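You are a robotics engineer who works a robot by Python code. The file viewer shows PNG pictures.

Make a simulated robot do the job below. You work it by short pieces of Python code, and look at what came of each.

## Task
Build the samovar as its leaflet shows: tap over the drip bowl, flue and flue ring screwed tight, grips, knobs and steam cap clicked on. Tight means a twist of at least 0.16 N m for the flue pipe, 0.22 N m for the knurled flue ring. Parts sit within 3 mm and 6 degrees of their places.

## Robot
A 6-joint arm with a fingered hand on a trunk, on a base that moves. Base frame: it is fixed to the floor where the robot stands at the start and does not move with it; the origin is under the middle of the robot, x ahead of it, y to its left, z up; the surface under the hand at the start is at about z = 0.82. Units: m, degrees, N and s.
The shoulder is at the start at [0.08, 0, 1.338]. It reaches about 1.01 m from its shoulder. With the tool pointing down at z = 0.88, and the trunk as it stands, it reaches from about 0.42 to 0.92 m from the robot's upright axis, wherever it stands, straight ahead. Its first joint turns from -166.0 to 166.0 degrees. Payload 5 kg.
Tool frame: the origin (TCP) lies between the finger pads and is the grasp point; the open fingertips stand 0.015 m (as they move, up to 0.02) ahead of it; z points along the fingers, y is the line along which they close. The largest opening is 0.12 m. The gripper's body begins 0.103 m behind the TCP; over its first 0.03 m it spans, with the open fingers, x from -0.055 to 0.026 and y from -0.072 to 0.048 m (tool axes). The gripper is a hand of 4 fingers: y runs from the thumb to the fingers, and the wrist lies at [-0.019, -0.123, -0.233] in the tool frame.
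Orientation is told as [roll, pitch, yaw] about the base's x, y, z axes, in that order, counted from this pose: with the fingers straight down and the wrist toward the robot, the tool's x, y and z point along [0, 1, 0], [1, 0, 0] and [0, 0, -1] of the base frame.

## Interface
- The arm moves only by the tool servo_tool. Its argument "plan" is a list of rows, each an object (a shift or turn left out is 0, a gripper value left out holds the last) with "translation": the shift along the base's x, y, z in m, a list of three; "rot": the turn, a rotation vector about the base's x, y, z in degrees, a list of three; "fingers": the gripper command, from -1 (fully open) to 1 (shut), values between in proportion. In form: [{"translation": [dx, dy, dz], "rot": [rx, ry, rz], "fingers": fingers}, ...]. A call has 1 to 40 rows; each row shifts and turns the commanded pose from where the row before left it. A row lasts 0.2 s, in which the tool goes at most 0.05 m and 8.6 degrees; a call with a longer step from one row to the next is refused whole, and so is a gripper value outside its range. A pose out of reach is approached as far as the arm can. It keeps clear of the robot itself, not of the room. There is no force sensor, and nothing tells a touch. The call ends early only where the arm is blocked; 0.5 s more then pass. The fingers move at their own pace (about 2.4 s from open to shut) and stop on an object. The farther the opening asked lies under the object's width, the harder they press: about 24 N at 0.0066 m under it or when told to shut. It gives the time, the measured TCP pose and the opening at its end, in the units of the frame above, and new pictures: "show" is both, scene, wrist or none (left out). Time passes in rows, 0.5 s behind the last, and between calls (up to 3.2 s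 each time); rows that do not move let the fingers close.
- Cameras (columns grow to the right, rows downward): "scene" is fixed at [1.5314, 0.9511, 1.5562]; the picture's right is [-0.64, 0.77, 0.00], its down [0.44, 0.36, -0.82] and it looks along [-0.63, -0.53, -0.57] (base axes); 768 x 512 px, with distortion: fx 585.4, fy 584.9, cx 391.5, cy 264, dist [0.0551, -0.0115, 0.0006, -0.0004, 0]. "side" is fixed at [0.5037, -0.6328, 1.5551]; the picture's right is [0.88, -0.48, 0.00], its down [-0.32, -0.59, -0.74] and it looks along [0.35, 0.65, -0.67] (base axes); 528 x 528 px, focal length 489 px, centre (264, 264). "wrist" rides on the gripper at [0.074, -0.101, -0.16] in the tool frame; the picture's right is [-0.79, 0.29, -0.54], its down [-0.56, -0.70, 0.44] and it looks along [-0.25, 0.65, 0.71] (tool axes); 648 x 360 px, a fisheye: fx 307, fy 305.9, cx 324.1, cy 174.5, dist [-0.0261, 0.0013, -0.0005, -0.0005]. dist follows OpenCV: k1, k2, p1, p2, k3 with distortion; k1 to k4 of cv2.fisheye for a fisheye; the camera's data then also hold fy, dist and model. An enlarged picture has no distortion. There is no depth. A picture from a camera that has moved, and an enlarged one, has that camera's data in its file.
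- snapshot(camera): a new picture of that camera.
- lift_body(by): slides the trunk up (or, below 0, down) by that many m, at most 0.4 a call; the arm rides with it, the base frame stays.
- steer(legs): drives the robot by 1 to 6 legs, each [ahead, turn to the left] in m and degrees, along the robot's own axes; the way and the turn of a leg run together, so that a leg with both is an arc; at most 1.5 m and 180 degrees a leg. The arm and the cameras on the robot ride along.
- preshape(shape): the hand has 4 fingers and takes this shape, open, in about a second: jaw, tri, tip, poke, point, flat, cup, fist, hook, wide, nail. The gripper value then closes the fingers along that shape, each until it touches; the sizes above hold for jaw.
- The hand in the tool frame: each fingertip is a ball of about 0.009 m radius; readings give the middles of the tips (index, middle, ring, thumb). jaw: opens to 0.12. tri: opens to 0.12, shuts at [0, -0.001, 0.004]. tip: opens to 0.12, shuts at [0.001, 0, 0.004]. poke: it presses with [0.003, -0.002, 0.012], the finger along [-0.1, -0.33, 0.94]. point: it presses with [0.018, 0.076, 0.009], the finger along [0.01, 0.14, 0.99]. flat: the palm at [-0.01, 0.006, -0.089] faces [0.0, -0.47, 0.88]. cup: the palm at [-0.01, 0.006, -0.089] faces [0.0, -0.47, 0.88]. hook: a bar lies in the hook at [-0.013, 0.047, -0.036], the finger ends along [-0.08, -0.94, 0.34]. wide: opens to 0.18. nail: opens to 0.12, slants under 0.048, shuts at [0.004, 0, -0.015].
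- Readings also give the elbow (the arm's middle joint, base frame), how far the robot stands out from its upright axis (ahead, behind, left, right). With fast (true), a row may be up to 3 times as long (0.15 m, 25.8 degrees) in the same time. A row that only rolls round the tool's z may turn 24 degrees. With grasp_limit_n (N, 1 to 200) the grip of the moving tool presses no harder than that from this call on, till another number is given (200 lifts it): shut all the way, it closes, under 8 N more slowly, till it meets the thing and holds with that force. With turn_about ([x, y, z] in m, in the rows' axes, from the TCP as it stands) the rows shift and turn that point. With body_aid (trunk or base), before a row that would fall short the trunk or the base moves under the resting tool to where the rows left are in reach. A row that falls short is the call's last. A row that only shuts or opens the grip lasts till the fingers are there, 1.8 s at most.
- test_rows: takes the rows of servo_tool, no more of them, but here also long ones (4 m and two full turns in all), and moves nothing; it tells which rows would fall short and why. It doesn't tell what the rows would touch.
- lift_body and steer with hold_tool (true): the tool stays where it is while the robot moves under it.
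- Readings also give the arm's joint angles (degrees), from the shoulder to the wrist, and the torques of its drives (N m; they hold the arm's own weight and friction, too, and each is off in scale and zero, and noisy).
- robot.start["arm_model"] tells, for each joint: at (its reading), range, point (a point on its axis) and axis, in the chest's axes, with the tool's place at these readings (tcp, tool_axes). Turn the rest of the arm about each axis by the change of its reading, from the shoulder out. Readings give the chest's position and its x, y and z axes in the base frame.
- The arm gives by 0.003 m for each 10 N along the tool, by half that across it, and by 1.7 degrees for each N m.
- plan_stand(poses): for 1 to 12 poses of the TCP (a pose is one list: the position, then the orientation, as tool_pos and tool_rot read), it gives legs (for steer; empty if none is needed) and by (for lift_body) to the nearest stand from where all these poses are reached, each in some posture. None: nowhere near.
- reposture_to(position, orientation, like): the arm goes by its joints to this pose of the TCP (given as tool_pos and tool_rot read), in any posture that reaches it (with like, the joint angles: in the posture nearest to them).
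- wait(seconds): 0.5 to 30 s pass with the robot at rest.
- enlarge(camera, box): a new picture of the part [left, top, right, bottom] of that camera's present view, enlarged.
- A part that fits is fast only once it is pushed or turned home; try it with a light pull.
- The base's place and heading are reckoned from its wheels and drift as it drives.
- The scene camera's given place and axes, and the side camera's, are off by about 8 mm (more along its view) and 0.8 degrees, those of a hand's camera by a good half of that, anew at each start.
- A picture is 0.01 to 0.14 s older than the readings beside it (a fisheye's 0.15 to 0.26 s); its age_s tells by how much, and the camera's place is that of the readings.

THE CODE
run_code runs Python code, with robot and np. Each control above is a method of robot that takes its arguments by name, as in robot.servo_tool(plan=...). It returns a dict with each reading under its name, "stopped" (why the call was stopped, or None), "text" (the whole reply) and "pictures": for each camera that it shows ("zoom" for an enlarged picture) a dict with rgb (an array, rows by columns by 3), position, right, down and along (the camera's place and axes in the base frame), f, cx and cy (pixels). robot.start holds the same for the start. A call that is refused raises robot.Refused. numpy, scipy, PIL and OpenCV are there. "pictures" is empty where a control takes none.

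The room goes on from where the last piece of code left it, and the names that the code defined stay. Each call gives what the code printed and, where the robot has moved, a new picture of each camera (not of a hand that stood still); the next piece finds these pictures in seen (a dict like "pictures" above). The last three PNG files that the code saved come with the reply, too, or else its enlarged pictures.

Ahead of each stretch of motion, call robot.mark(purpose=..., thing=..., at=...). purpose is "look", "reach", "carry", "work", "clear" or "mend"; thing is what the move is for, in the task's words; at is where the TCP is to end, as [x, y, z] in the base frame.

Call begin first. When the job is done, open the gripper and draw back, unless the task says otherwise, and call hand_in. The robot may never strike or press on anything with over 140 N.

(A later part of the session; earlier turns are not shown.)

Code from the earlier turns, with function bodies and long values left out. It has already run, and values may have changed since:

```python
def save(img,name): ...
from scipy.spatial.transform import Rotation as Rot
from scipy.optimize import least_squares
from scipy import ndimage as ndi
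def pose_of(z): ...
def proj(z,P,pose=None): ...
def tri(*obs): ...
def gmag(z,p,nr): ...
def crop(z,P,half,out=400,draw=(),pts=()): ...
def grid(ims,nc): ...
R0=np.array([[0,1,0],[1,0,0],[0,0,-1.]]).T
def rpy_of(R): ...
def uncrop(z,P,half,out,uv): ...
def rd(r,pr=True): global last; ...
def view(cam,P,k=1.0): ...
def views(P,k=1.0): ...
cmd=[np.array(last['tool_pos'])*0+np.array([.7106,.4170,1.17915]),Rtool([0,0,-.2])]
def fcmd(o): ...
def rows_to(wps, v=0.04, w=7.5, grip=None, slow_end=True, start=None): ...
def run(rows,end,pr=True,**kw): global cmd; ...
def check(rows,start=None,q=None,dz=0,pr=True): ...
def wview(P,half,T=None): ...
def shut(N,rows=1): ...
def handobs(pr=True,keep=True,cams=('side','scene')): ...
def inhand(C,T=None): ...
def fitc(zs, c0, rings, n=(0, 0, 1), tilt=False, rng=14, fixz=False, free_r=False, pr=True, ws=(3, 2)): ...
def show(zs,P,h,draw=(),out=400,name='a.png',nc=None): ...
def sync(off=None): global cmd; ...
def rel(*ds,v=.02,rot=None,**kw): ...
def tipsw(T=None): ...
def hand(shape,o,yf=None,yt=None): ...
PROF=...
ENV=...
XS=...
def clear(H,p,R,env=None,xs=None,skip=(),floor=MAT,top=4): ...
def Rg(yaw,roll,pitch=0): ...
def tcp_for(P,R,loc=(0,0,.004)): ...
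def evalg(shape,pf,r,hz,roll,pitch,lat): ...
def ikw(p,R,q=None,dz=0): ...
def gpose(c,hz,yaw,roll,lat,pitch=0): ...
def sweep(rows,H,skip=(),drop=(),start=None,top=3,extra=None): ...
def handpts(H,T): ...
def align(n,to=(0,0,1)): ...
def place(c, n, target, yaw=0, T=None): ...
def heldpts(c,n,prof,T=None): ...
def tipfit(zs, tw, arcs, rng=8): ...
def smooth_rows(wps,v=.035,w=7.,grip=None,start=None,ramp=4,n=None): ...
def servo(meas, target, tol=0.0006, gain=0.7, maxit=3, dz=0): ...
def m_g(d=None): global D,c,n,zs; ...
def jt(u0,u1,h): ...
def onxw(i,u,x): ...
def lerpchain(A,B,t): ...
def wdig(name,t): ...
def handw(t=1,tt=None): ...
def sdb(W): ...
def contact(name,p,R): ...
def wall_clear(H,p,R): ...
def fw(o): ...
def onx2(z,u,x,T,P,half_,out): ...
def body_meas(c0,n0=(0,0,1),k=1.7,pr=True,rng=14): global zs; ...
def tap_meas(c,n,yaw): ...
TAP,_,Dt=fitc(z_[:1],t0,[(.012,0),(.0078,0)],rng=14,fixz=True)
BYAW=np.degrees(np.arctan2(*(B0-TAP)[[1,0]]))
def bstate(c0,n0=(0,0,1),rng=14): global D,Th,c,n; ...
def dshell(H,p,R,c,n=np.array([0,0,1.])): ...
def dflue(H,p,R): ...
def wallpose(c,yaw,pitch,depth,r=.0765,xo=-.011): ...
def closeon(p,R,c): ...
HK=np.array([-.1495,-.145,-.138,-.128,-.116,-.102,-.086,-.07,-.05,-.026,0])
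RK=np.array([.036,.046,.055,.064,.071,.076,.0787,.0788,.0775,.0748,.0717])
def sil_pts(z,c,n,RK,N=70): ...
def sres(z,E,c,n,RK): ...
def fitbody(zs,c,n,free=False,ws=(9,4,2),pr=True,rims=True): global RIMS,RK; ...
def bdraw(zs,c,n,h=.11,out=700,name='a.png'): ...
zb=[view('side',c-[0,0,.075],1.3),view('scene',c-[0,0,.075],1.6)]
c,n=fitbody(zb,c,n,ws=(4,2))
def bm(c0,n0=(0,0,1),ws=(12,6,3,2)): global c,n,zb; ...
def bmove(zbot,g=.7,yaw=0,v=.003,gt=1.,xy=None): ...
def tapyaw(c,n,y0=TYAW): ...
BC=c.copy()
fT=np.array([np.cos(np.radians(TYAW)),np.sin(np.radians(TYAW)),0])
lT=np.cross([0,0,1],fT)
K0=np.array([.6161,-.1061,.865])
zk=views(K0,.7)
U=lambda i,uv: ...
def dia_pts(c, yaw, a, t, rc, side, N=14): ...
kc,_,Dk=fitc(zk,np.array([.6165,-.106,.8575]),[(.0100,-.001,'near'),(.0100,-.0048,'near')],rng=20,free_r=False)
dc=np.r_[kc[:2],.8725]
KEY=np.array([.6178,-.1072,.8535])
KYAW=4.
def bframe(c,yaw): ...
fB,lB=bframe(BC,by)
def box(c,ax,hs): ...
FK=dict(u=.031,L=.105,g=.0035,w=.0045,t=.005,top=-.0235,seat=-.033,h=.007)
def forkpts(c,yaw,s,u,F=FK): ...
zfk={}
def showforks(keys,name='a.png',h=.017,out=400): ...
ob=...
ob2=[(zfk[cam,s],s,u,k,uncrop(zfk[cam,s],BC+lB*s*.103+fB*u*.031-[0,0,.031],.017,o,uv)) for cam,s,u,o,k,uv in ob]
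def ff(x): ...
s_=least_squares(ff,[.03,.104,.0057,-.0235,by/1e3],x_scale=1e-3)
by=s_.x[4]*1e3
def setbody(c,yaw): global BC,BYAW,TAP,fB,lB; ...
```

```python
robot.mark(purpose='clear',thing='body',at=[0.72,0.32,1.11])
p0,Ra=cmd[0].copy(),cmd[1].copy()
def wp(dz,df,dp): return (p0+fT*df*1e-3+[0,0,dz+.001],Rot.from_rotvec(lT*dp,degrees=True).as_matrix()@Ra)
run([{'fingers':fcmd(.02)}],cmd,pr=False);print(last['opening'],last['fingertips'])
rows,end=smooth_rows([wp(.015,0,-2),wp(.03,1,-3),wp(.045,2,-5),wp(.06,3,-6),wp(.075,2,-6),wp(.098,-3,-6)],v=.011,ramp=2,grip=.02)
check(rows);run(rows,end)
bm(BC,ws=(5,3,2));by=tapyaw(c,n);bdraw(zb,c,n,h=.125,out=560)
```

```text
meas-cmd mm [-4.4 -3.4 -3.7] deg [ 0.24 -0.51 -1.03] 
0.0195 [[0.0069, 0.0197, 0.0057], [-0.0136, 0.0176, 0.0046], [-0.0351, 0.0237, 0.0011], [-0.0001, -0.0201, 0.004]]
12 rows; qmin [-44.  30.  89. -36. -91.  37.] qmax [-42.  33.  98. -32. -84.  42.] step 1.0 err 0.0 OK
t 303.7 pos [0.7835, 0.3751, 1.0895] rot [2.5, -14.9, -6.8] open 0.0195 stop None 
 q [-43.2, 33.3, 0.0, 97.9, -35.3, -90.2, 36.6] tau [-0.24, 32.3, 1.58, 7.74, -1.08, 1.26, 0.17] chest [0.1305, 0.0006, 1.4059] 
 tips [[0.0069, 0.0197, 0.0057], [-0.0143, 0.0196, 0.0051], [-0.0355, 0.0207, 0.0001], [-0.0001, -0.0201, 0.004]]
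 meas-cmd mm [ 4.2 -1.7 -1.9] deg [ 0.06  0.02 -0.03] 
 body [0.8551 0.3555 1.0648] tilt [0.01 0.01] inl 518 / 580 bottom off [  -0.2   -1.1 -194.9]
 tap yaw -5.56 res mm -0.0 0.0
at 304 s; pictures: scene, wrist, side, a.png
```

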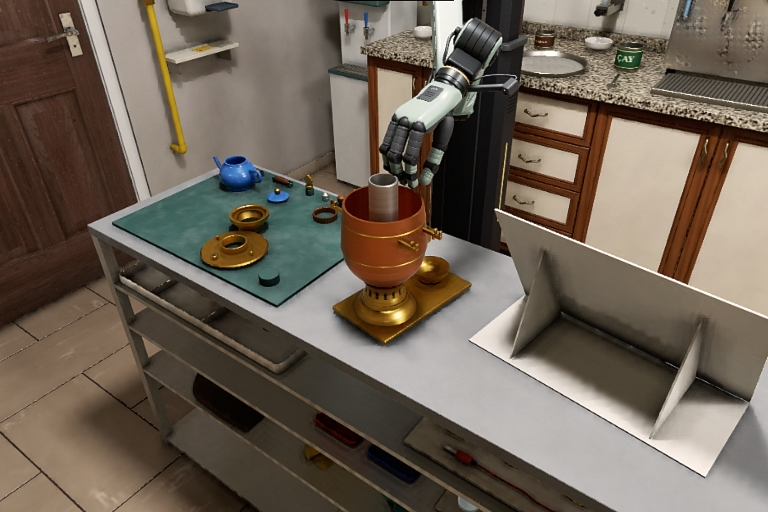

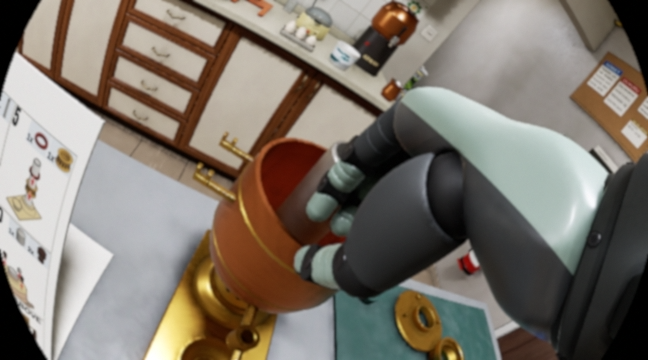

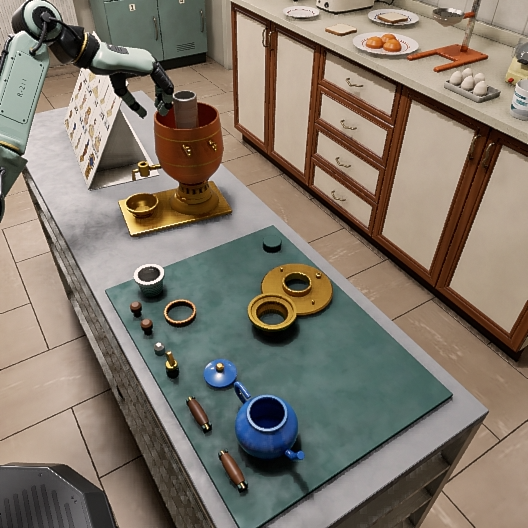

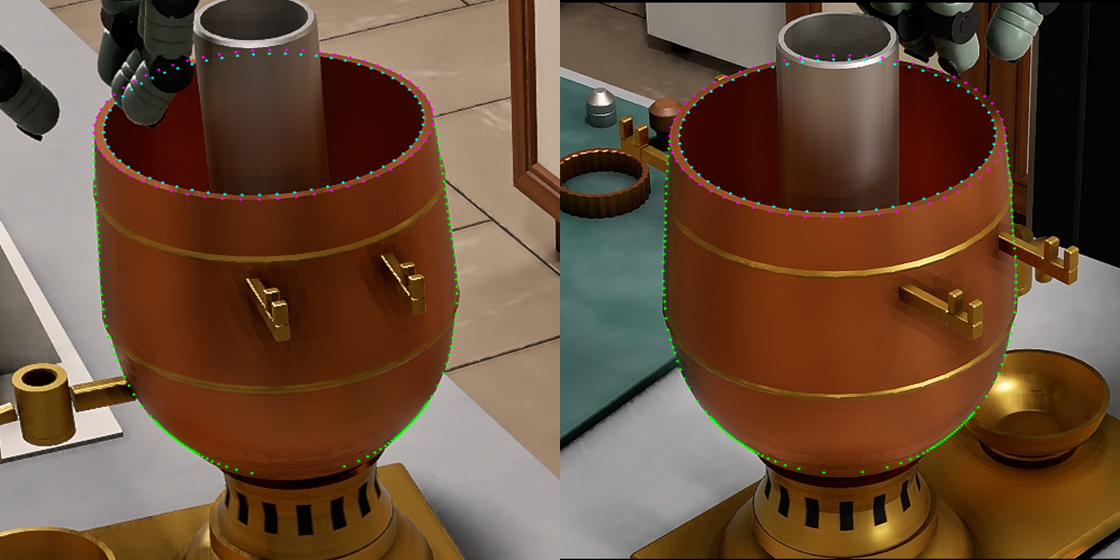

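```python
setbody(c,by)
def reach(p,R,shape,o,via=(),up=.085,hover=.0,thing='',skip=(),drop=(),N=None,do=True,v=.045,o0=None,appr=None):
    # travel to a point above the grasp, take the shape there, then come down while the fingers narrow
    a=np.array([0,0,1.]) if appr is None else appr
    rows,end=smooth_rows(list(via)+[(p+a*up,R)],v=v,w=8,ramp=3,grip=o0);Q=check(rows);sweep(rows,hand(last['shape'] if last['shape'] in('jaw','tri','tip') else 'jaw',o0 or max(.01,last['opening'])),drop=drop)
    r2,e2=smooth_rows([(p+a*hover,R)],v=.016,ramp=3,grip=o,start=end);check(r2,start=end,q=Q[-1]);print(' at grasp',clear(hand(shape,o),p,R,env={k:v for k,v in ENV.items() if k not in drop},top=3))
    if not do: return
    robot.mark(purpose='reach',thing=thing,at=[float(x) for x in p]);run(rows,end,pr=False)
    if last['shape']!=shape: rd(robot.preshape(shape=shape),False)
    run(r2,e2,pr=False);print(' open',last['opening'],last['fingertips'])
ENV['key']=('key',np.r_[KEY[:2],.83]);print(PROF['key'])
Rk=Rg(-63+(KYAW-BYAW),20);pk=np.r_[KEY[:2],.8538]-Rk[:,2]*.0045
sync(np.zeros(3))
via=[(np.array([.735,.35,1.10]),None),(np.array([.68,.2,1.06]),Rg(-20,8,-8))]
reach(pk,Rk,'tip',.04,via=via,hover=.004,drop=('key',),do=False)
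```

```text
[(0.011, 0), (0.011, 0.03), (0.012, 0.045), (0.002, 0.058)]
16 rows; qmin [ -44.  -11.  100.  -36. -104.   34.] qmax [ 14.  33. 138. -10. -83.  45.] step 7.0 err 0.0 OK
 sweep [(11.7, 'flue', 'mid', 0), (16.5, 'body', 'midT', 0), (72.0, 'forks', 'ringT', 0)]
9 rows; qmin [ 14. -16. 124. -10. -83.  43.] qmax [ 14. -11. 135. -10. -68.  46.] step 2.0 err 0.0 OK
 at grasp [(14.8, 'floor', 'idxT'), (18.5, 'cap', 'thT'), (22.1, 'tlid', 'idxT')]
at 304 s; pictures: none, as the robot has not moved
```

```python
reach(pk,Rk,'tip',.04,via=via,hover=.003,drop=('key',),thing='tap key',N=None)
h=handobs();Th=(h['T'][0]+h['off'],h['T'][1]);tw=tipsw(Th);print(tw, 'mid-key mm',np.round(((tw[0]+tw[3])/2-np.r_[KEY[:2],.8538])*1e3,1))
zk=views(KEY,.8)+[wview(KEY,.04)];show(zk,KEY+[0,0,.005],.04,draw=[tw[[0,3]]],out=520)
```

```text
16 rows; qmin [ -44.  -11.  100.  -36. -104.   34.] qmax [ 14.  33. 138. -10. -83.  45.] step 7.0 err 0.0 OK
 sweep [(11.7, 'flue', 'mid', 0), (16.5, 'body', 'midT', 0), (72.0, 'forks', 'ringT', 0)]
9 rows; qmin [ 14. -16. 124. -10. -83.  43.] qmax [ 14. -11. 135. -10. -68.  46.] step 3.0 err 0.0 OK
 at grasp [(14.8, 'floor', 'idxT'), (18.5, 'cap', 'thT'), (22.1, 'tlid', 'idxT')]
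 meas-cmd mm [-0.3 -2.4  1.8] deg [ 0.28 -0.04  0.04] 
 meas-cmd mm [ 0.7 -1.8  1.8] deg [ 0.28 -0.04  0.04] 
 open 0.0392 [[0.0005, 0.0294, 0.0051], [-0.0105, -0.006, -0.055], [-0.0339, -0.0076, -0.0663], [-0.0006, -0.0296, 0.0039]]
 hand seen [('side', 0), ('side', 1)] seen-read mm [-1.   0.7  0.3] seen-cmd [-0.3 -1.1  2. ]
[[ 0.6356 -0.1315  0.8583]
 [ 0.5897 -0.1217  0.9111]
 [ 0.5679 -0.1359  0.9136]
 [ 0.5993 -0.085   0.8593]] mid-key mm [-0.4 -1.   5. ]
at 310 s; pictures: scene, wrist, side, a.png
```

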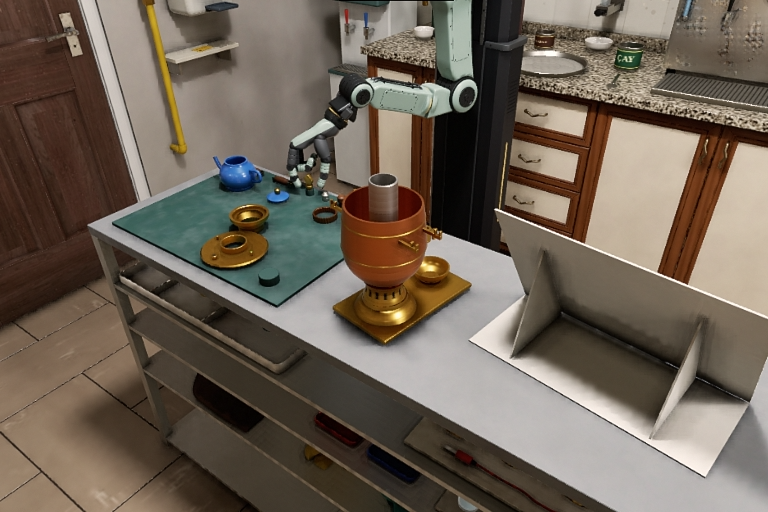

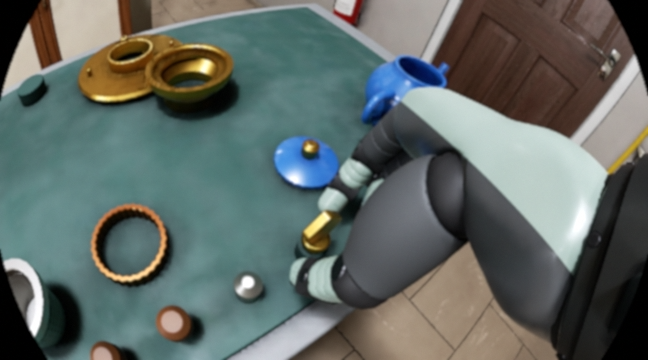

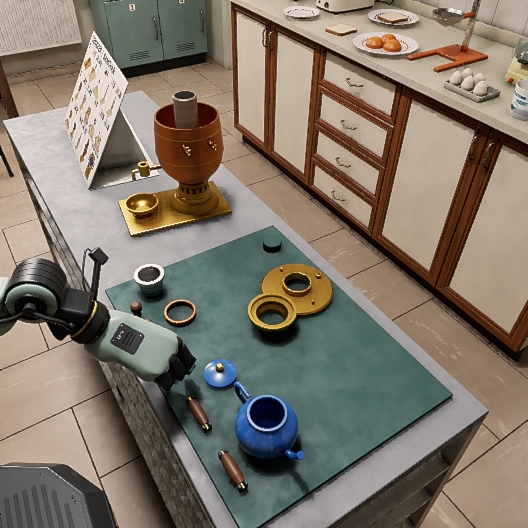

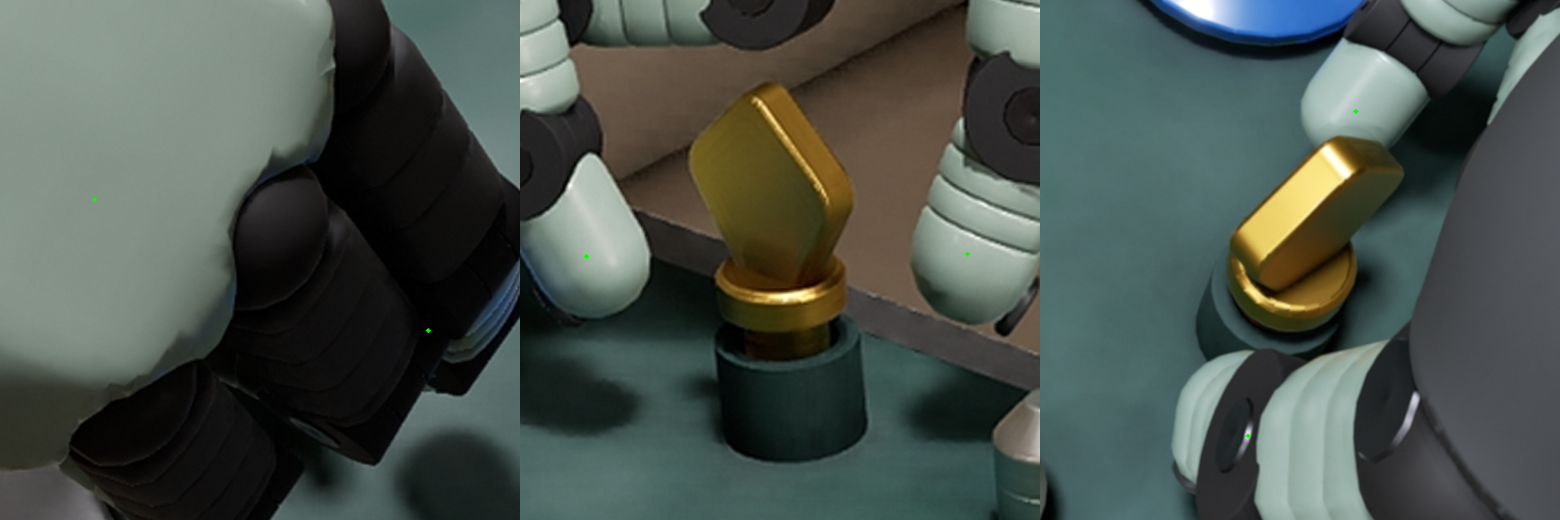

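```python
rel([.0003,.0007,-.0048],v=.003,grip=.03,pr=False)
h=handobs();Th=(h['T'][0]+h['off'],h['T'][1]);tw=tipsw(Th);d=(tw[0]+tw[3])/2-np.r_[KEY[:2],.8538];print('mid-key mm',np.round(d*1e3,1))
if np.abs(d).max()<.0016:
    shut(10);print(last['opening'],last['fingertips'])
zk=views(KEY,.8)+[wview(KEY,.04)];show(zk[1:],KEY+[0,0,.005],.04,out=520)
```

```text
meas-cmd mm [-1.  -2.2  1.8] deg [ 0.28 -0.04  0.04] 
 hand seen [('side', 0), ('side', 1)] seen-read mm [-0.8  0.5  0.2] seen-cmd [-1.8 -1.7  1.9]
mid-key mm [-0.8 -0.9  1.9]
at 311 s; pictures: scene, wrist, side, a.png
```

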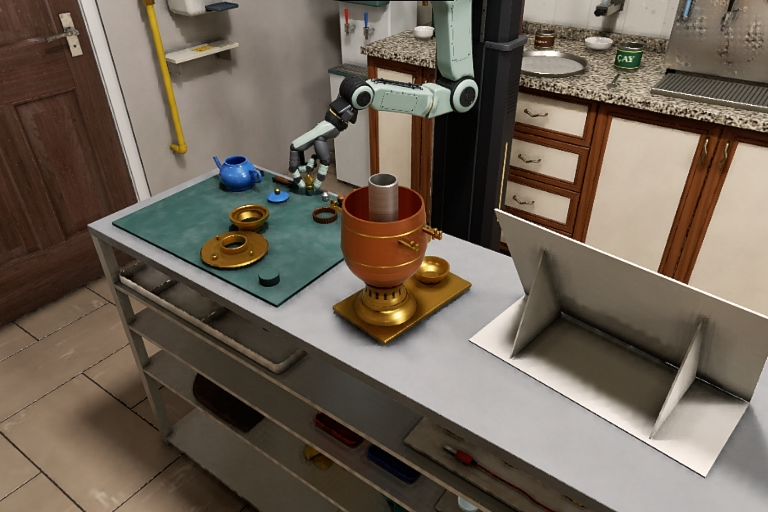

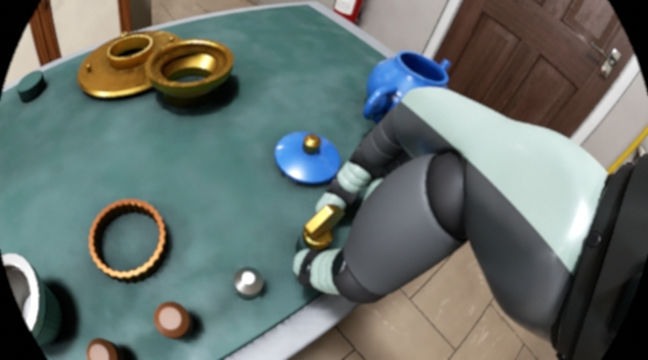

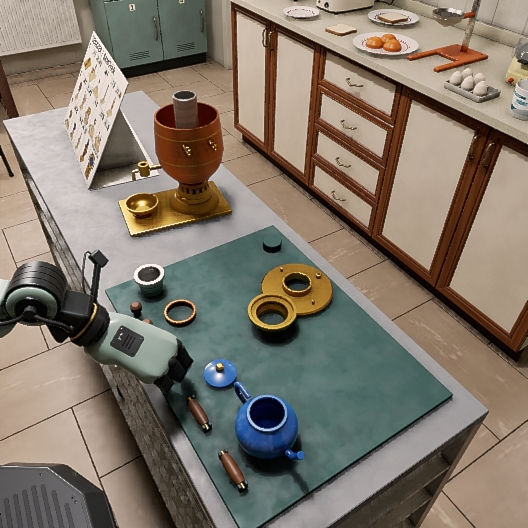

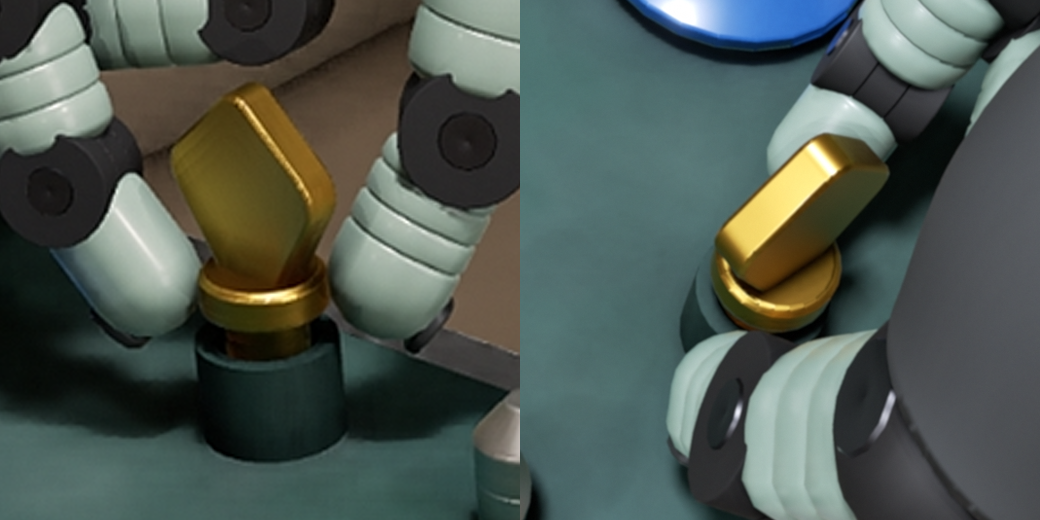

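```python
print(last['opening'],last['fingertips'])
rows,end=rows_to([(cmd[0]+[.0005,.0005,-.0014],None)]);run(rows+[{'fingers':1.0}],end,grasp_limit_n=10,pr=False);print(last['opening'],last['fingertips'])
h=handobs();Th=(h['T'][0]+h['off'],h['T'][1]);tw=tipsw(Th);d=(tw[0]+tw[3])/2-np.r_[KEY[:2],.8538];print('mid-key mm',np.round(d*1e3,1))
zk=views(KEY,.8)+[wview(KEY,.04)];show(zk[1:],KEY+[0,0,.005],.04,out=520)
```

```text
0.0304 [[0.0027, 0.021, 0.0037], [-0.0106, -0.0054, -0.0574], [-0.0339, -0.0076, -0.0663], [-0.0004, -0.0203, 0.0024]]
 meas-cmd mm [-0.4 -1.4  0.9] deg [ 0.28 -0.04  0.04] 
0.0138 [[0.0012, 0.017, 0.0046], [-0.0101, -0.0032, -0.0627], [-0.0329, -0.0077, -0.0721], [0.0001, -0.0168, 0.0028]]
 hand seen [('side', 0), ('side', 1)] seen-read mm [-1.6  1.   0.7] seen-cmd [-1.9 -0.4  1.5]
mid-key mm [-0.8  0.9 -0.7]
at 313 s; pictures: scene, wrist, side, a.png
```

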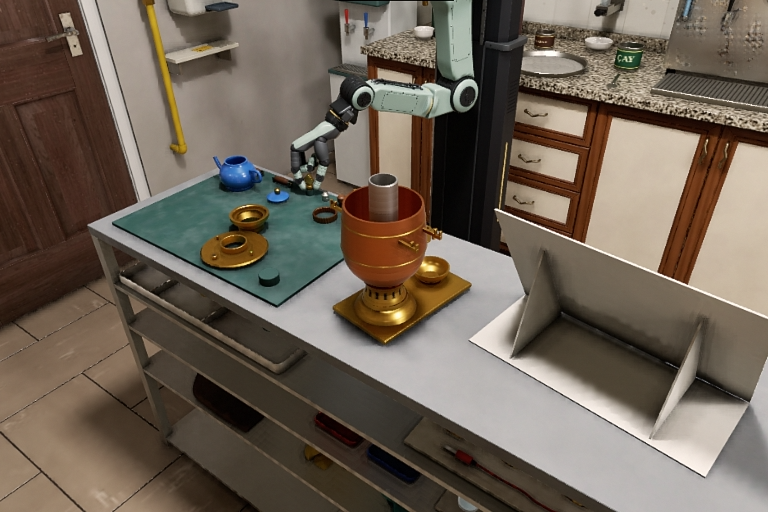

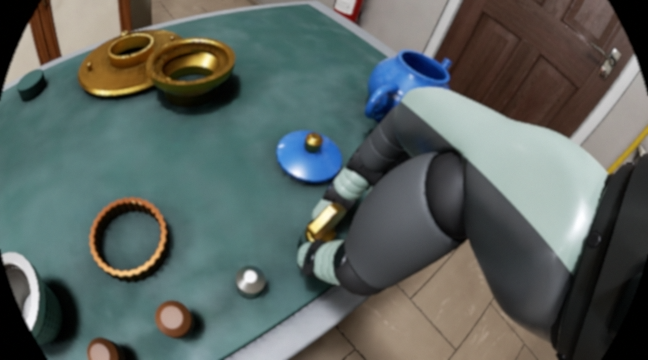

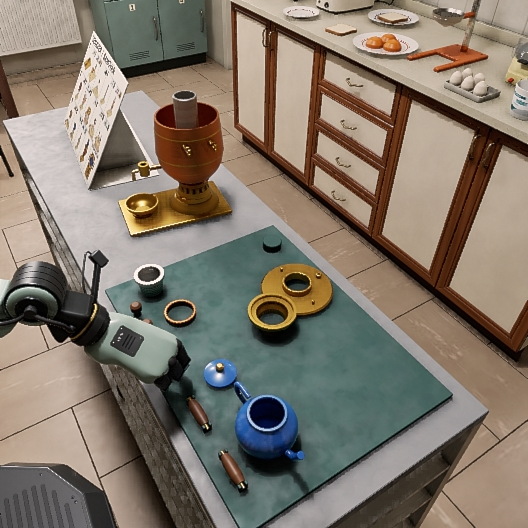

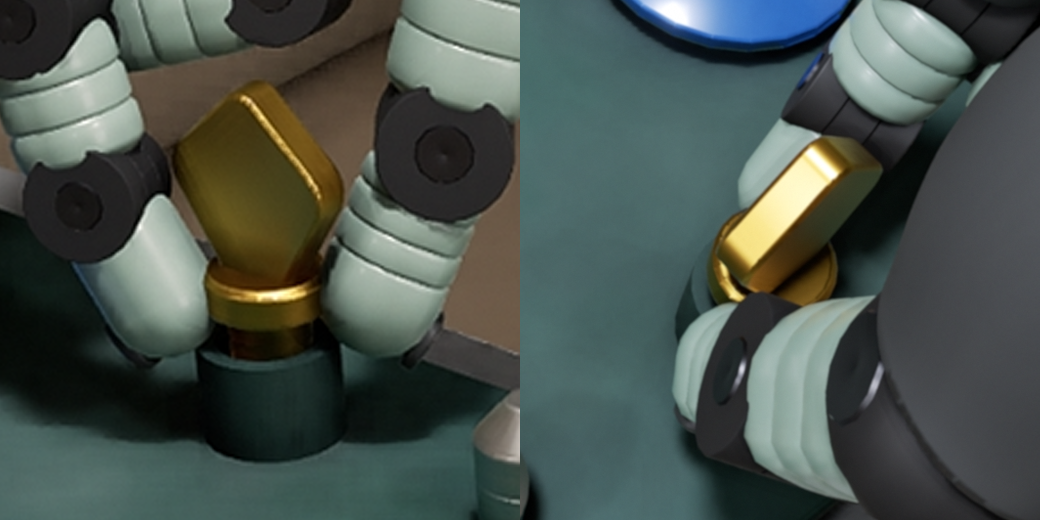

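```python
from scipy.spatial import ConvexHull
def revpts(prof,N=48):
    a=np.linspace(0,2*np.pi,N,endpoint=False);return np.vstack([np.c_[r*np.cos(a),r*np.sin(a),np.full(N,h)] for r,h in prof])
def occl(z,P,occ):
    if occ is None or len(P)==0: return np.zeros(len(P),bool)
    cc=pose_of(z)[0];d=P-cc;L=np.linalg.norm(d,axis=1);d=d/L[:,None];v=occ[:,:3]-cc;t=d@v.T;dist=np.sqrt(np.maximum((v*v).sum(1)[None]-t*t,0))
    return ((dist<occ[None,:,3]+.0015)&(t<L[:,None]+.004)).any(1)
def contour(z,parts,c,R,occ=None,step=3.):
    hs=[]
    for P in parts:
        q=proj(z,P@R.T+c);h=ConvexHull(q);hs.append((q,h))
    out=[];nr=[]
    for k,(P,(q,h)) in enumerate(zip(parts,hs)):
        v=np.r_[h.vertices,h.vertices[0]];s=np.r_[0,np.cumsum(np.linalg.norm(np.diff(q[v],axis=0),axis=1))];ss=np.arange(0,s[-1],step);i=np.clip(np.searchsorted(s,ss,'right')-1,0,len(v)-2);a=((ss-s[i])/(s[i+1]-s[i]))[:,None]
        X=P[v[i]]*(1-a)+P[v[i+1]]*a;u=q[v[i]]*(1-a)+q[v[i+1]]*a;t=q[v[i+1]]-q[v[i]];t/=np.linalg.norm(t,axis=1)[:,None];ok=np.ones(len(X),bool)
        for j,(q2,h2) in enumerate(hs):
            if j!=k: ok&=(u@h2.equations[:,:2].T+h2.equations[:,2]).max(1)>1.5
        out.append(X[ok]);nr.append(np.c_[t[:,1],-t[:,0]][ok])
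    X=np.vstack(out);nr=np.vstack(nr);ok=~occl(z,X@R.T+c,occ);return X[ok],nr[ok]
def track(zs,parts,c,R,occ=None,ws=(3.,1.5,.7,.5),rotw=(5,5,5),posw=20,pr=True,name='',thr=4,wts=None):
    # ws: search widths in mm
    c=np.array(c,float);R=np.array(R);c0=c.copy();R0_=R.copy();rotw=np.array(rotw,float);posw=np.array(posw,float)
    for w in ws:
        it=[]
        for k,z in enumerate(zs):
            sc=z['f']/((c-pose_of(z)[0])@pose_of(z)[1][:,2])*1e-3;X,nr=contour(z,parts,c,R,occ,step=max(2,.6*sc))
            if len(X)<3: continue
            p=proj(z,X@R.T+c);s=np.arange(-max(1.5,w*sc),max(1.5,w*sc)+.01,.25);g=ndi.gaussian_filter1d(gmag(z,p[:,None]+nr[:,None]*s[None,:,None],nr[:,None]),2,axis=1,mode='nearest')
            g2=g*np.exp(-.5*(s/(s[-1]*1.2))**2);i=g2.argmax(1);q=p+nr*s[i][:,None];H_,W_=z['rgb'].shape[:2]
            ok=(i>0)&(i<len(s)-1)&(g.max(1)*max(1,sc/4)>thr)&(q[:,0]>2)&(q[:,0]<W_-2)&(q[:,1]>2)&(q[:,1]<H_-2);it.append((z,X[ok],nr[ok],q[ok],sc/(1 if wts is None else wts[k])))
        def f(x):
            Rx=Rot.from_rotvec(x[3:]*50).as_matrix()@R0_
            return np.concatenate([((proj(z,X@Rx.T+c0+x[:3])-q)*nr).sum(1)/sc for z,X,nr,q,sc in it if len(X)]+[x[:3]*posw,(R0_.T@x[3:])*50*rotw])
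        nE=sum(len(i[1]) for i in it);fs=max(.15,w/4)
        def rho(zz):
            o=np.array([np.log1p(zz),1/(1+zz),-1/(1+zz)**2]);o[:,nE:]=[zz[nE:],np.ones(6),np.zeros(6)];return o
        s=least_squares(f,np.r_[c-c0,Rot.from_matrix(R@R0_.T).as_rotvec()/50],x_scale=1e-3,loss=rho,f_scale=fs);c=c0+s.x[:3];R=Rot.from_rotvec(s.x[3:]*50).as_matrix()@R0_
    if pr:
        k=np.cumsum([0]+[len(i[1]) for i in it]);print(' ',name,c,'tilt',np.round(np.degrees(R[:2,2]),2),'yaw',round(np.degrees(np.arctan2(R[1,0],R[0,0])),2),'inl',[(int((np.abs(s.fun[a:b])<.25).sum()),int(b-a)) for a,b in zip(k[:-1],k[1:])])
    return c,R
def tdraw(zs,parts,c,R,h,occ=None,out=480,name='a.png',extra=(),P=None):
    save(grid([crop(z,c if P is None else P,h,out,draw=[contour(z,parts,c,R,occ,step=6)[0]@R.T+c]+list(extra)) for z in zs],len(zs)),name)
def handocc(T,shape=None):
    t=np.array(last['fingertips']);H=hand(shape or last['shape'],.02,yf=t[0][1],yt=-t[3][1]);A=np.vstack(list(H.values()));return np.c_[A[:,:3]@T[1].T+T[0],A[:,3]]
def truehand():
    global Th,h
    h=handobs(keep=False,pr=False);Th=(h['T'][0]+h['off'],h['T'][1]);return Th
Rz=lambda y:Rot.from_euler('z',y,degrees=True).as_matrix()
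# key: origin in the middle of its collar, x the blade's normal
ol=[(.0045,.003)]+[(.0113+.003*np.cos(t),.0187+.003*np.sin(t)) for t in np.radians([-32,0,22,45])]+[(.003*np.cos(t),.030+.003*np.sin(t)) for t in np.radians([45,68,90])]
bl=np.array([(x,s*y*k,.018+(z_-.018)*k) for y,z_ in ol for s in(-1,1) for x,k in((-.0035,.95),(-.0027,1),(.0027,1),(.0035,.95))])
KP=[bl,revpts([(.009,.003),(.01,.002),(.01,-.002),(.009,-.003)]),revpts([(.0065,-.003),(.0065,-.022),(.0055,-.023)])]
robot.mark(purpose='carry',thing='tap key',at=[float(x) for x in TAP+[0,0,.01]])
rel([0,0,.036],v=.009,pr=False);print(last['opening'],last['fingertips'])
truehand();tw=tipsw(Th);k0=(tw[0]+tw[3])/2;zk=views(k0,.8)+[wview(k0,.04)];occ=handocc(Th)
kc,kR=track(zk,KP,k0,Rz(KYAW),occ,name='key');tdraw(zk,KP,kc,kR,.04,occ,out=560)
```

```text
meas-cmd mm [-0.7 -1.3  1.4] deg [ 0.28 -0.04  0.04] 
0.0147 [[0.0018, 0.0171, 0.0054], [-0.0106, -0.0018, -0.0685], [-0.0329, -0.0057, -0.0784], [0.0001, -0.0168, 0.0028]]
  key [ 0.6205 -0.1056  0.89  ] tilt [ 4.09 -1.07] yaw -4.74 inl [(129, 178)]
at 315 s; pictures: scene, wrist, side, a.png
```

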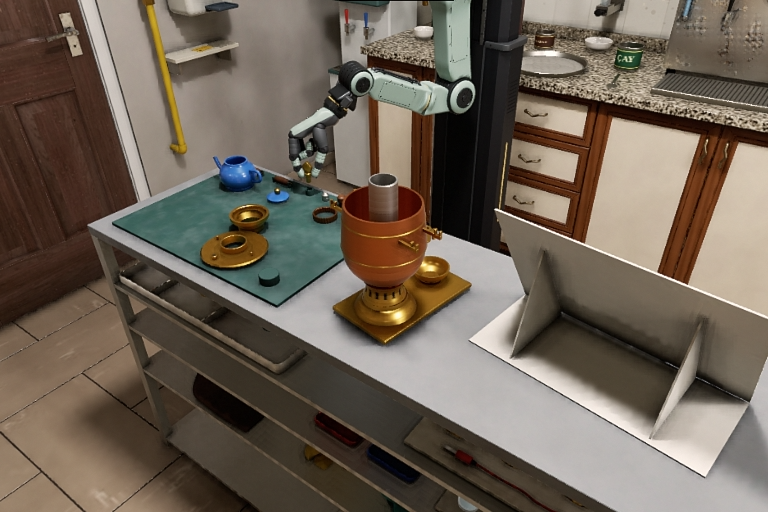

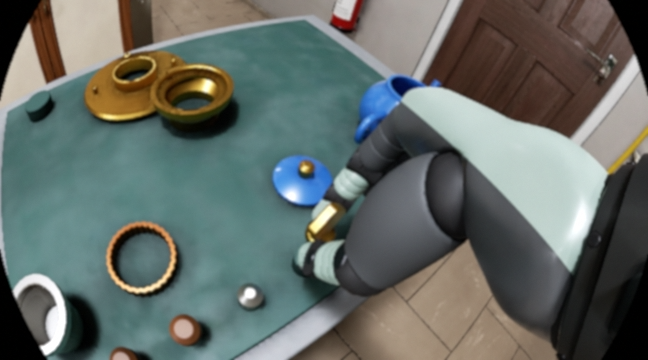

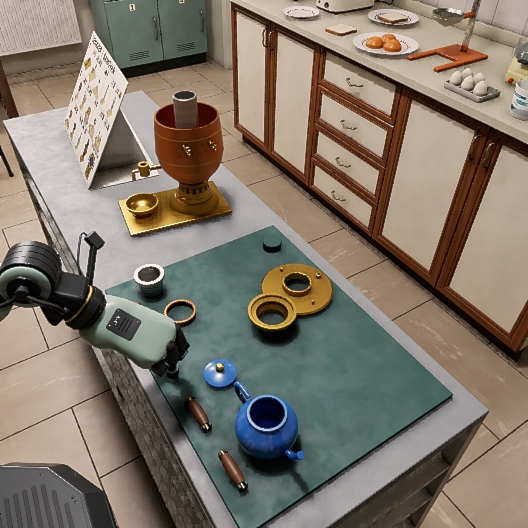

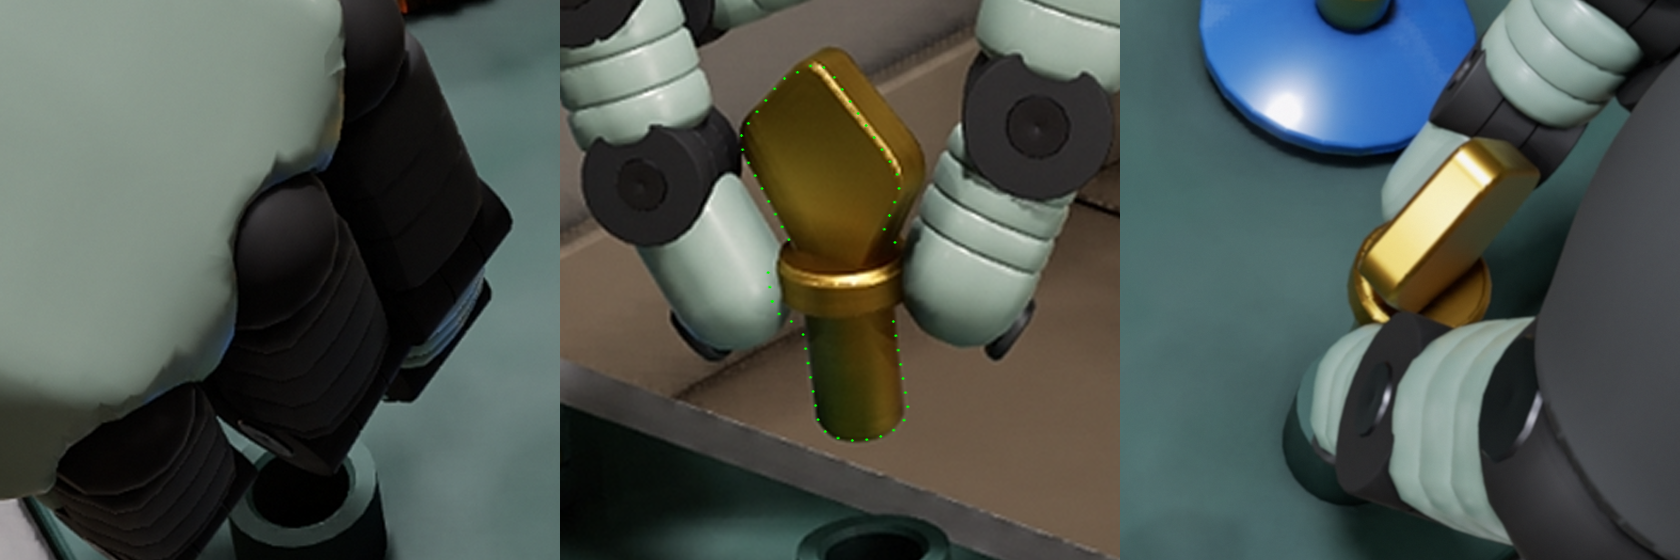

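```python
def occl(z,P,occ):
    if occ is None or len(P)==0: return np.zeros(len(P),bool)
    cc=pose_of(z)[0];occ=occ[np.linalg.norm(occ[:,:3]-cc,axis=1)>occ[:,3]+.03] if z['cam']=='wrist' else occ
    d=P-cc;L=np.linalg.norm(d,axis=1);d=d/L[:,None];v=occ[:,:3]-cc;t=d@v.T;dist=np.sqrt(np.maximum((v*v).sum(1)[None]-t*t,0))
    return ((dist<occ[None,:,3]+.0005)&(t<L[:,None])&(t>0)).any(1)
zk=[view('scene',k0,.7),wview(k0,.035,Th)]
kc,kR=track(zk,KP,np.array([.6175,-.1065,.8905]),Rz(KYAW),occ,name='key',ws=(1.5,1,.7,.5));tdraw(zk,KP,kc,kR,.035,occ,out=700)
print(np.round(inhand(kc,Th)*1e3,1),k0)
```

```text
key [ 0.6183 -0.1069  0.8906] tilt [-0.41 -1.11] yaw 10.3 inl [(152, 186), (94, 100)]
[0.9 0.3 2.5] [ 0.6187 -0.1064  0.8891]
at 315 s; pictures: a.png
```

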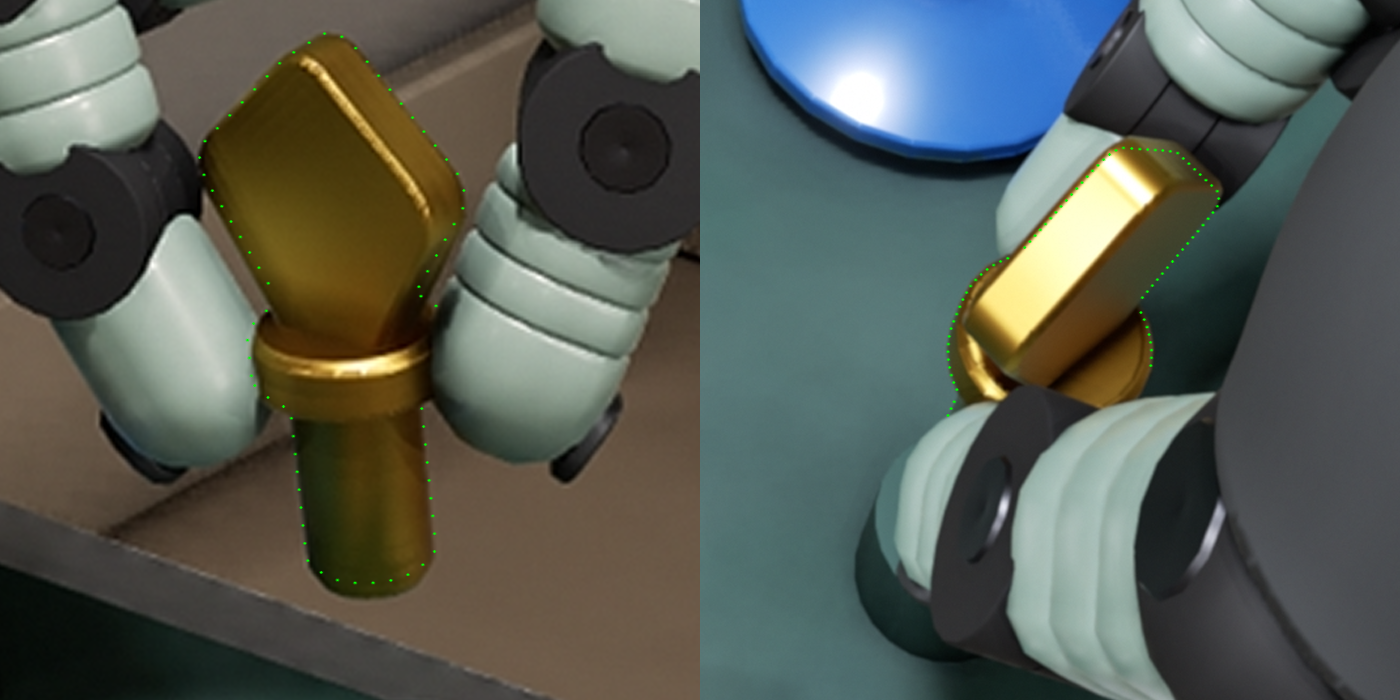

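```python
KP[2]=revpts([(.0065,-.003),(.0065,-.0225),(.0048,-.0245)])
kc,kR=track(zk,KP,kc,kR,occ,name='key',ws=(1,.7,.5))
def place2(c,R,ct,Rt,T): A=Rt@R.T;return np.array(ct)+A@(T[0]-c),A@T[1]
def heldcloud(parts,c,R,T,k=3): P=np.vstack(parts)[::k]@R.T+c;return np.c_[(P-T[0])@T[1],np.zeros(len(P))]
kin=(inhand(kc,Th),Th[1].T@kR)
t,by_,z2,Dt=tap_meas(BC,np.array([0,0,1.]),BYAW);print(TAP,t)
pH,RH=place2(kc,kR,TAP+[0,0,.0305],Rz(BYAW),Th);print(pH,rpy_of(RH))
wps=[(np.array([.64,-.02,.945]),None),(np.array([.70,.25,1.005]),Rg(-60,20)),(pH+[-.012,-.02,.006],RH),(pH,RH)]
rows,end=smooth_rows(wps,v=.04,ramp=4);Q=check(rows);sweep(rows,hand('tip',.016),drop=('key',),extra=heldcloud(KP,kc,kR,Th),top=5)
```

```text
key [ 0.6183 -0.1069  0.8905] tilt [-0.43 -1.32] yaw 10.43 inl [(151, 200), (94, 101)]
 fit [0.7453 0.3724 0.9614] tilt deg [ 0. -0.] r [0.012  0.0078] inl [212, 44]
 tap yaw -8.75 radius 0.1112
[0.7438 0.3663 0.9649] [0.7453 0.3724 0.9614]
[0.7422 0.366  0.9976] [ 19.0676  -0.6006 -69.3897]
17 rows; qmin [ -49.  -14.   77.  -46. -113.   46.] qmax [ 13.  37. 133. -11. -74. 106.] step 9.0 err 0.0 OK
 sweep [(6.0, 'tap', 'held', 16), (14.1, 'pipe', 'held', 16), (16.3, 'body', 'idx', 16), (36.0, 'floor', 'held', 0), (37.2, 'cap', 'held', 1)]
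at 315 s; pictures: 685_zoom.png, 686_zoom.png
```

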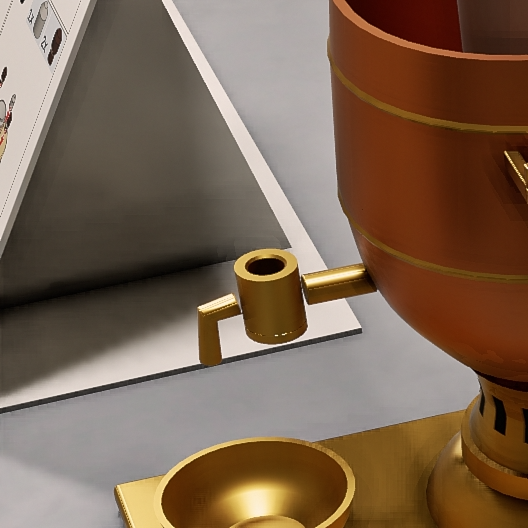

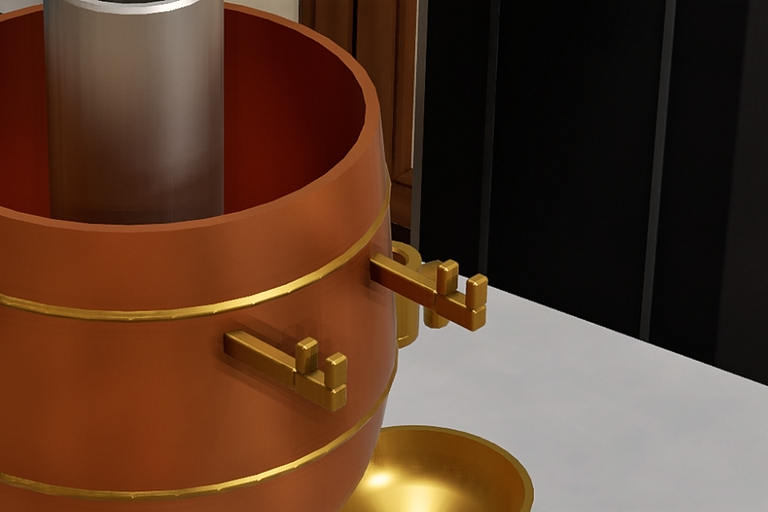

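```python
GL=BC+lB*FK['L']+[0,0,FK['seat']+.003];GR=BC-lB*FK['L']+[0,0,FK['seat']+.003]
tests={'key':(pH,RH),'gL45':(GL+[0,0,.02],Rg(BYAW+90,0,45)),'gL55':(GL+[0,0,.02],Rg(BYAW+90,0,55)),'gR':(GR+[0,0,.02],Rg(BYAW+90,0,-45)),'gR2':(GR+[0,0,.02],Rg(BYAW-90,0,45)),'gL2':(GL+[0,0,.02],Rg(BYAW-90,0,-45)),
'lidpick':(np.array([.9155,-.037,.852]),Rg(0,0)),'lidpick-40':(np.array([.9155,-.037,.852]),Rg(-40,0)),'lid':(np.r_[BC[:2],1.145],Rg(0,0)),'lid-40':(np.r_[BC[:2],1.145],Rg(-40,0)),'ring-60':(np.r_[BC[:2],1.1],Rg(-60,0)),'ring100':(np.r_[BC[:2],1.1],Rg(100,0)),
'top0':(np.r_[BC[:2],1.27],Rg(0,0)),'top-30':(np.r_[BC[:2],1.27],Rg(-30,0)),'grip':(np.array([.63,-.31,.845]),Rg(4,0)),'knob':(np.array([.606,.056,.855]),Rg(0,0)),'knobup':(np.array([.606,.056,.95]),Rg(0,0))}
for k,(p,R) in tests.items():
    o=[]
    for dz in(0,.05,.1):
        q,e=ikw(p-[0,0,dz],R);o.append((int(q[3]),int(q[5]),int(q[6]),'' if e<1e-3 else 'X'))
    print(k,o)
```

```text
key [(77, -111, 106, ''), (72, -105, 111, ''), (65, -100, 116, '')]
gL45 [(20, -99, -46, 'X'), (17, -94, -46, 'X'), (15, -90, -45, 'X')]
gL55 [(19, -105, -45, 'X'), (16, -100, -44, 'X'), (14, -95, -43, 'X')]
gR [(59, -85, -79, ''), (51, -84, -88, ''), (37, -83, -99, '')]
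gR2 [(74, -118, 116, ''), (72, -113, 115, ''), (67, -106, 114, '')]
gL2 [(-4, -143, 163, 'X'), (28, -151, 145, 'X'), (26, -151, 150, 'X')]
lidpick [(66, -61, -6, ''), (57, -52, -6, ''), (44, -41, -7, '')]
lidpick-40 [(62, -69, 46, ''), (52, -61, 50, ''), (37, -51, 57, '')]
lid [(80, -98, 24, ''), (79, -93, 25, ''), (76, -88, 27, '')]
lid-40 [(60, -107, 61, ''), (59, -103, 64, ''), (56, -99, 68, '')]
ring-60 [(39, -107, 87, ''), (34, -102, 91, ''), (25, -95, 96, '')]
ring100 [(39, -97, -73, ''), (34, -92, -77, ''), (25, -84, -82, '')]
top0 [(78, -108, 20, ''), (80, -105, 21, ''), (80, -101, 23, '')]
top-30 [(65, -112, 45, ''), (67, -110, 47, ''), (67, -107, 50, '')]
grip [(96, -83, -49, ''), (89, -76, -53, ''), (80, -69, -58, '')]
knob [(124, -74, 7, ''), (117, -65, 8, ''), (108, -57, 9, '')]
knobup [(136, -92, 6, ''), (130, -82, 6, ''), (123, -73, 7, '')]
at 315 s; pictures: none, as the robot has not moved
```

```python
def Rpin(yaw,pitch,roll): return Rz(yaw)@Rot.from_euler('y',pitch,degrees=True).as_matrix()@Rot.from_euler('x',roll,degrees=True).as_matrix()@R0
print(np.abs(Rpin(10,20,30)-Rg(10,30,20)).max())
q0=np.array([-30,30,0,80,0,-80,0.])
for nm,G in(('L',GL),('R',GR)):
  for yaw in(BYAW+90,BYAW-90):
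    sg=np.sign(yaw)*(1 if nm=='L' else -1)
    for ph in(30,45,60):
        o=[]
        for ro in(0,20,35,50,65):
            R=Rg(yaw,-np.sign(yaw)*ro,sg*ph);p=G-R[:,2]*.0045
            cl=clear(hand('tip',.028),p,R,top=1)[0];q,e=ikw(p+[0,0,.012],R,q=q0,dz=.04)
            o.append((ro,cl[0],cl[1][:4],cl[2],int(q[3]),int(q[5]),int(q[6]),'' if e<1e-3 else 'X'))
        print(nm,round(yaw),sg*ph,o)
```

```text
1.1102230246251565e-16
L 84 30.0 [(0, 1.7, 'body', 'thT', 13, -83, -49, 'X'), (20, 1.7, 'body', 'thT', 19, -72, -56, 'X'), (35, -0.7, 'leaf', 'palm', 40, -71, -62, ''), (50, -7.5, 'leaf', 'palm', 58, -67, -69, ''), (65, -10.0, 'leaf', 'palm', 67, -57, -75, '')]
L 84 45.0 [(0, 6.0, 'body', 'thT', 11, -90, -46, 'X'), (20, 6.0, 'body', 'thT', 14, -80, -54, 'X'), (35, -7.2, 'leaf', 'palm', 18, -72, -59, 'X'), (50, -13.0, 'leaf', 'palm', 38, -69, -68, ''), (65, -18.4, 'leaf', 'palm', 57, -63, -79, '')]
L 84 60.0 [(0, 11.3, 'body', 'thT', 11, -99, -43, 'X'), (20, 11.3, 'body', 'thT', 11, -88, -53, 'X'), (35, -10.1, 'leaf', 'palm', 14, -80, -61, 'X'), (50, -18.7, 'leaf', 'palm', 19, -71, -67, 'X'), (65, -19.2, 'leaf', 'palm', 39, -67, -80, '')]
L -96 -30.0 [(0, -2.0, 'body', 'idx', 17, -137, 139, 'X'), (20, -2.0, 'body', 'idx', 0, -120, 151, 'X'), (35, -20.3, 'leaf', 'wrist', 12, -116, 147, 'X'), (50, -16.6, 'leaf', 'th', 26, -112, 146, 'X'), (65, -11.6, 'leaf', 'th', 7, -104, 165, 'X')]
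L -96 -45.0 [(0, 5.3, 'body', 'idxT', 15, -147, 144, 'X'), (20, -45.7, 'leaf', 'wrist', -5, -120, 145, 'X'), (35, -28.6, 'leaf', 'wrist', 7, -125, 142, 'X'), (50, -19.5, 'leaf', 'palm', 19, -117, 137, 'X'), (65, -18.3, 'leaf', 'wrist', 0, -109, 157, 'X')]
L -96 -60.0 [(0, 10.4, 'body', 'idxT', 18, -161, 153, 'X'), (20, -11.7, 'leaf', 'wrist', 28, -132, 105, 'X'), (35, -17.6, 'leaf', 'palm', 3, -132, 126, 'X'), (50, -19.4, 'leaf', 'palm', 14, -118, 126, 'X'), (65, -29.9, 'leaf', 'wrist', 27, -105, 129, 'X')]
R 84 -30.0 [(0, -2.0, 'body', 'idx', 61, -87, -76, ''), (20, -2.8, 'body', 'idx', 83, -74, -78, ''), (35, -3.9, 'body', 'idx', 92, -61, -84, ''), (50, -5.4, 'body', 'idx', 97, -44, -94, ''), (65, -7.3, 'body', 'idx', 96, -26, -111, '')]
R 84 -45.0 [(0, 5.3, 'body', 'idxT', 52, -84, -87, ''), (20, 5.3, 'body', 'idxT', 76, -69, -89, ''), (35, 4.6, 'body', 'idx', 86, -54, -96, ''), (50, 2.5, 'body', 'idx', 90, -38, -109, ''), (65, -0.2, 'body', 'idx', 89, -23, -140, '')]
R 84 -60.0 [(0, 10.4, 'body', 'idxT', 33, -87, -103, ''), (20, 10.4, 'body', 'idxT', 65, -68, -103, ''), (35, 10.4, 'body', 'idxT', 76, -53, -112, ''), (50, 10.4, 'body', 'idxT', 81, -38, -130, ''), (65, 8.3, 'body', 'idx', 81, -28, -167, '')]
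R -96 30.0 [(0, 1.7, 'body', 'thT', 64, -117, 114, ''), (20, 1.7, 'body', 'thT', 82, -111, 125, ''), (35, 1.6, 'body', 'thT', 88, -103, 135, ''), (50, 1.5, 'body', 'thT', 90, -94, 148, ''), (65, 0.2, 'fork', 'mid', 85, -87, 164, '')]
R -96 45.0 [(0, 6.0, 'body', 'thT', 72, -113, 115, ''), (20, 6.0, 'body', 'thT', 89, -106, 128, ''), (35, 5.9, 'body', 'thT', 95, -98, 139, ''), (50, 2.1, 'fork', 'mid', 96, -90, 153, ''), (65, 0.3, 'fork', 'mid', 92, -84, 170, '')]
R -96 60.0 [(0, 11.3, 'body', 'thT', 76, -107, 114, ''), (20, 11.3, 'body', 'thT', 93, -99, 130, ''), (35, 8.2, 'fork', 'mid', 99, -91, 143, ''), (50, 2.4, 'fork', 'mid', 101, -84, 158, ''), (65, -0.1, 'fork', 'mid', 98, -79, 176, '')]
at 315 s; pictures: none, as the robot has not moved
```

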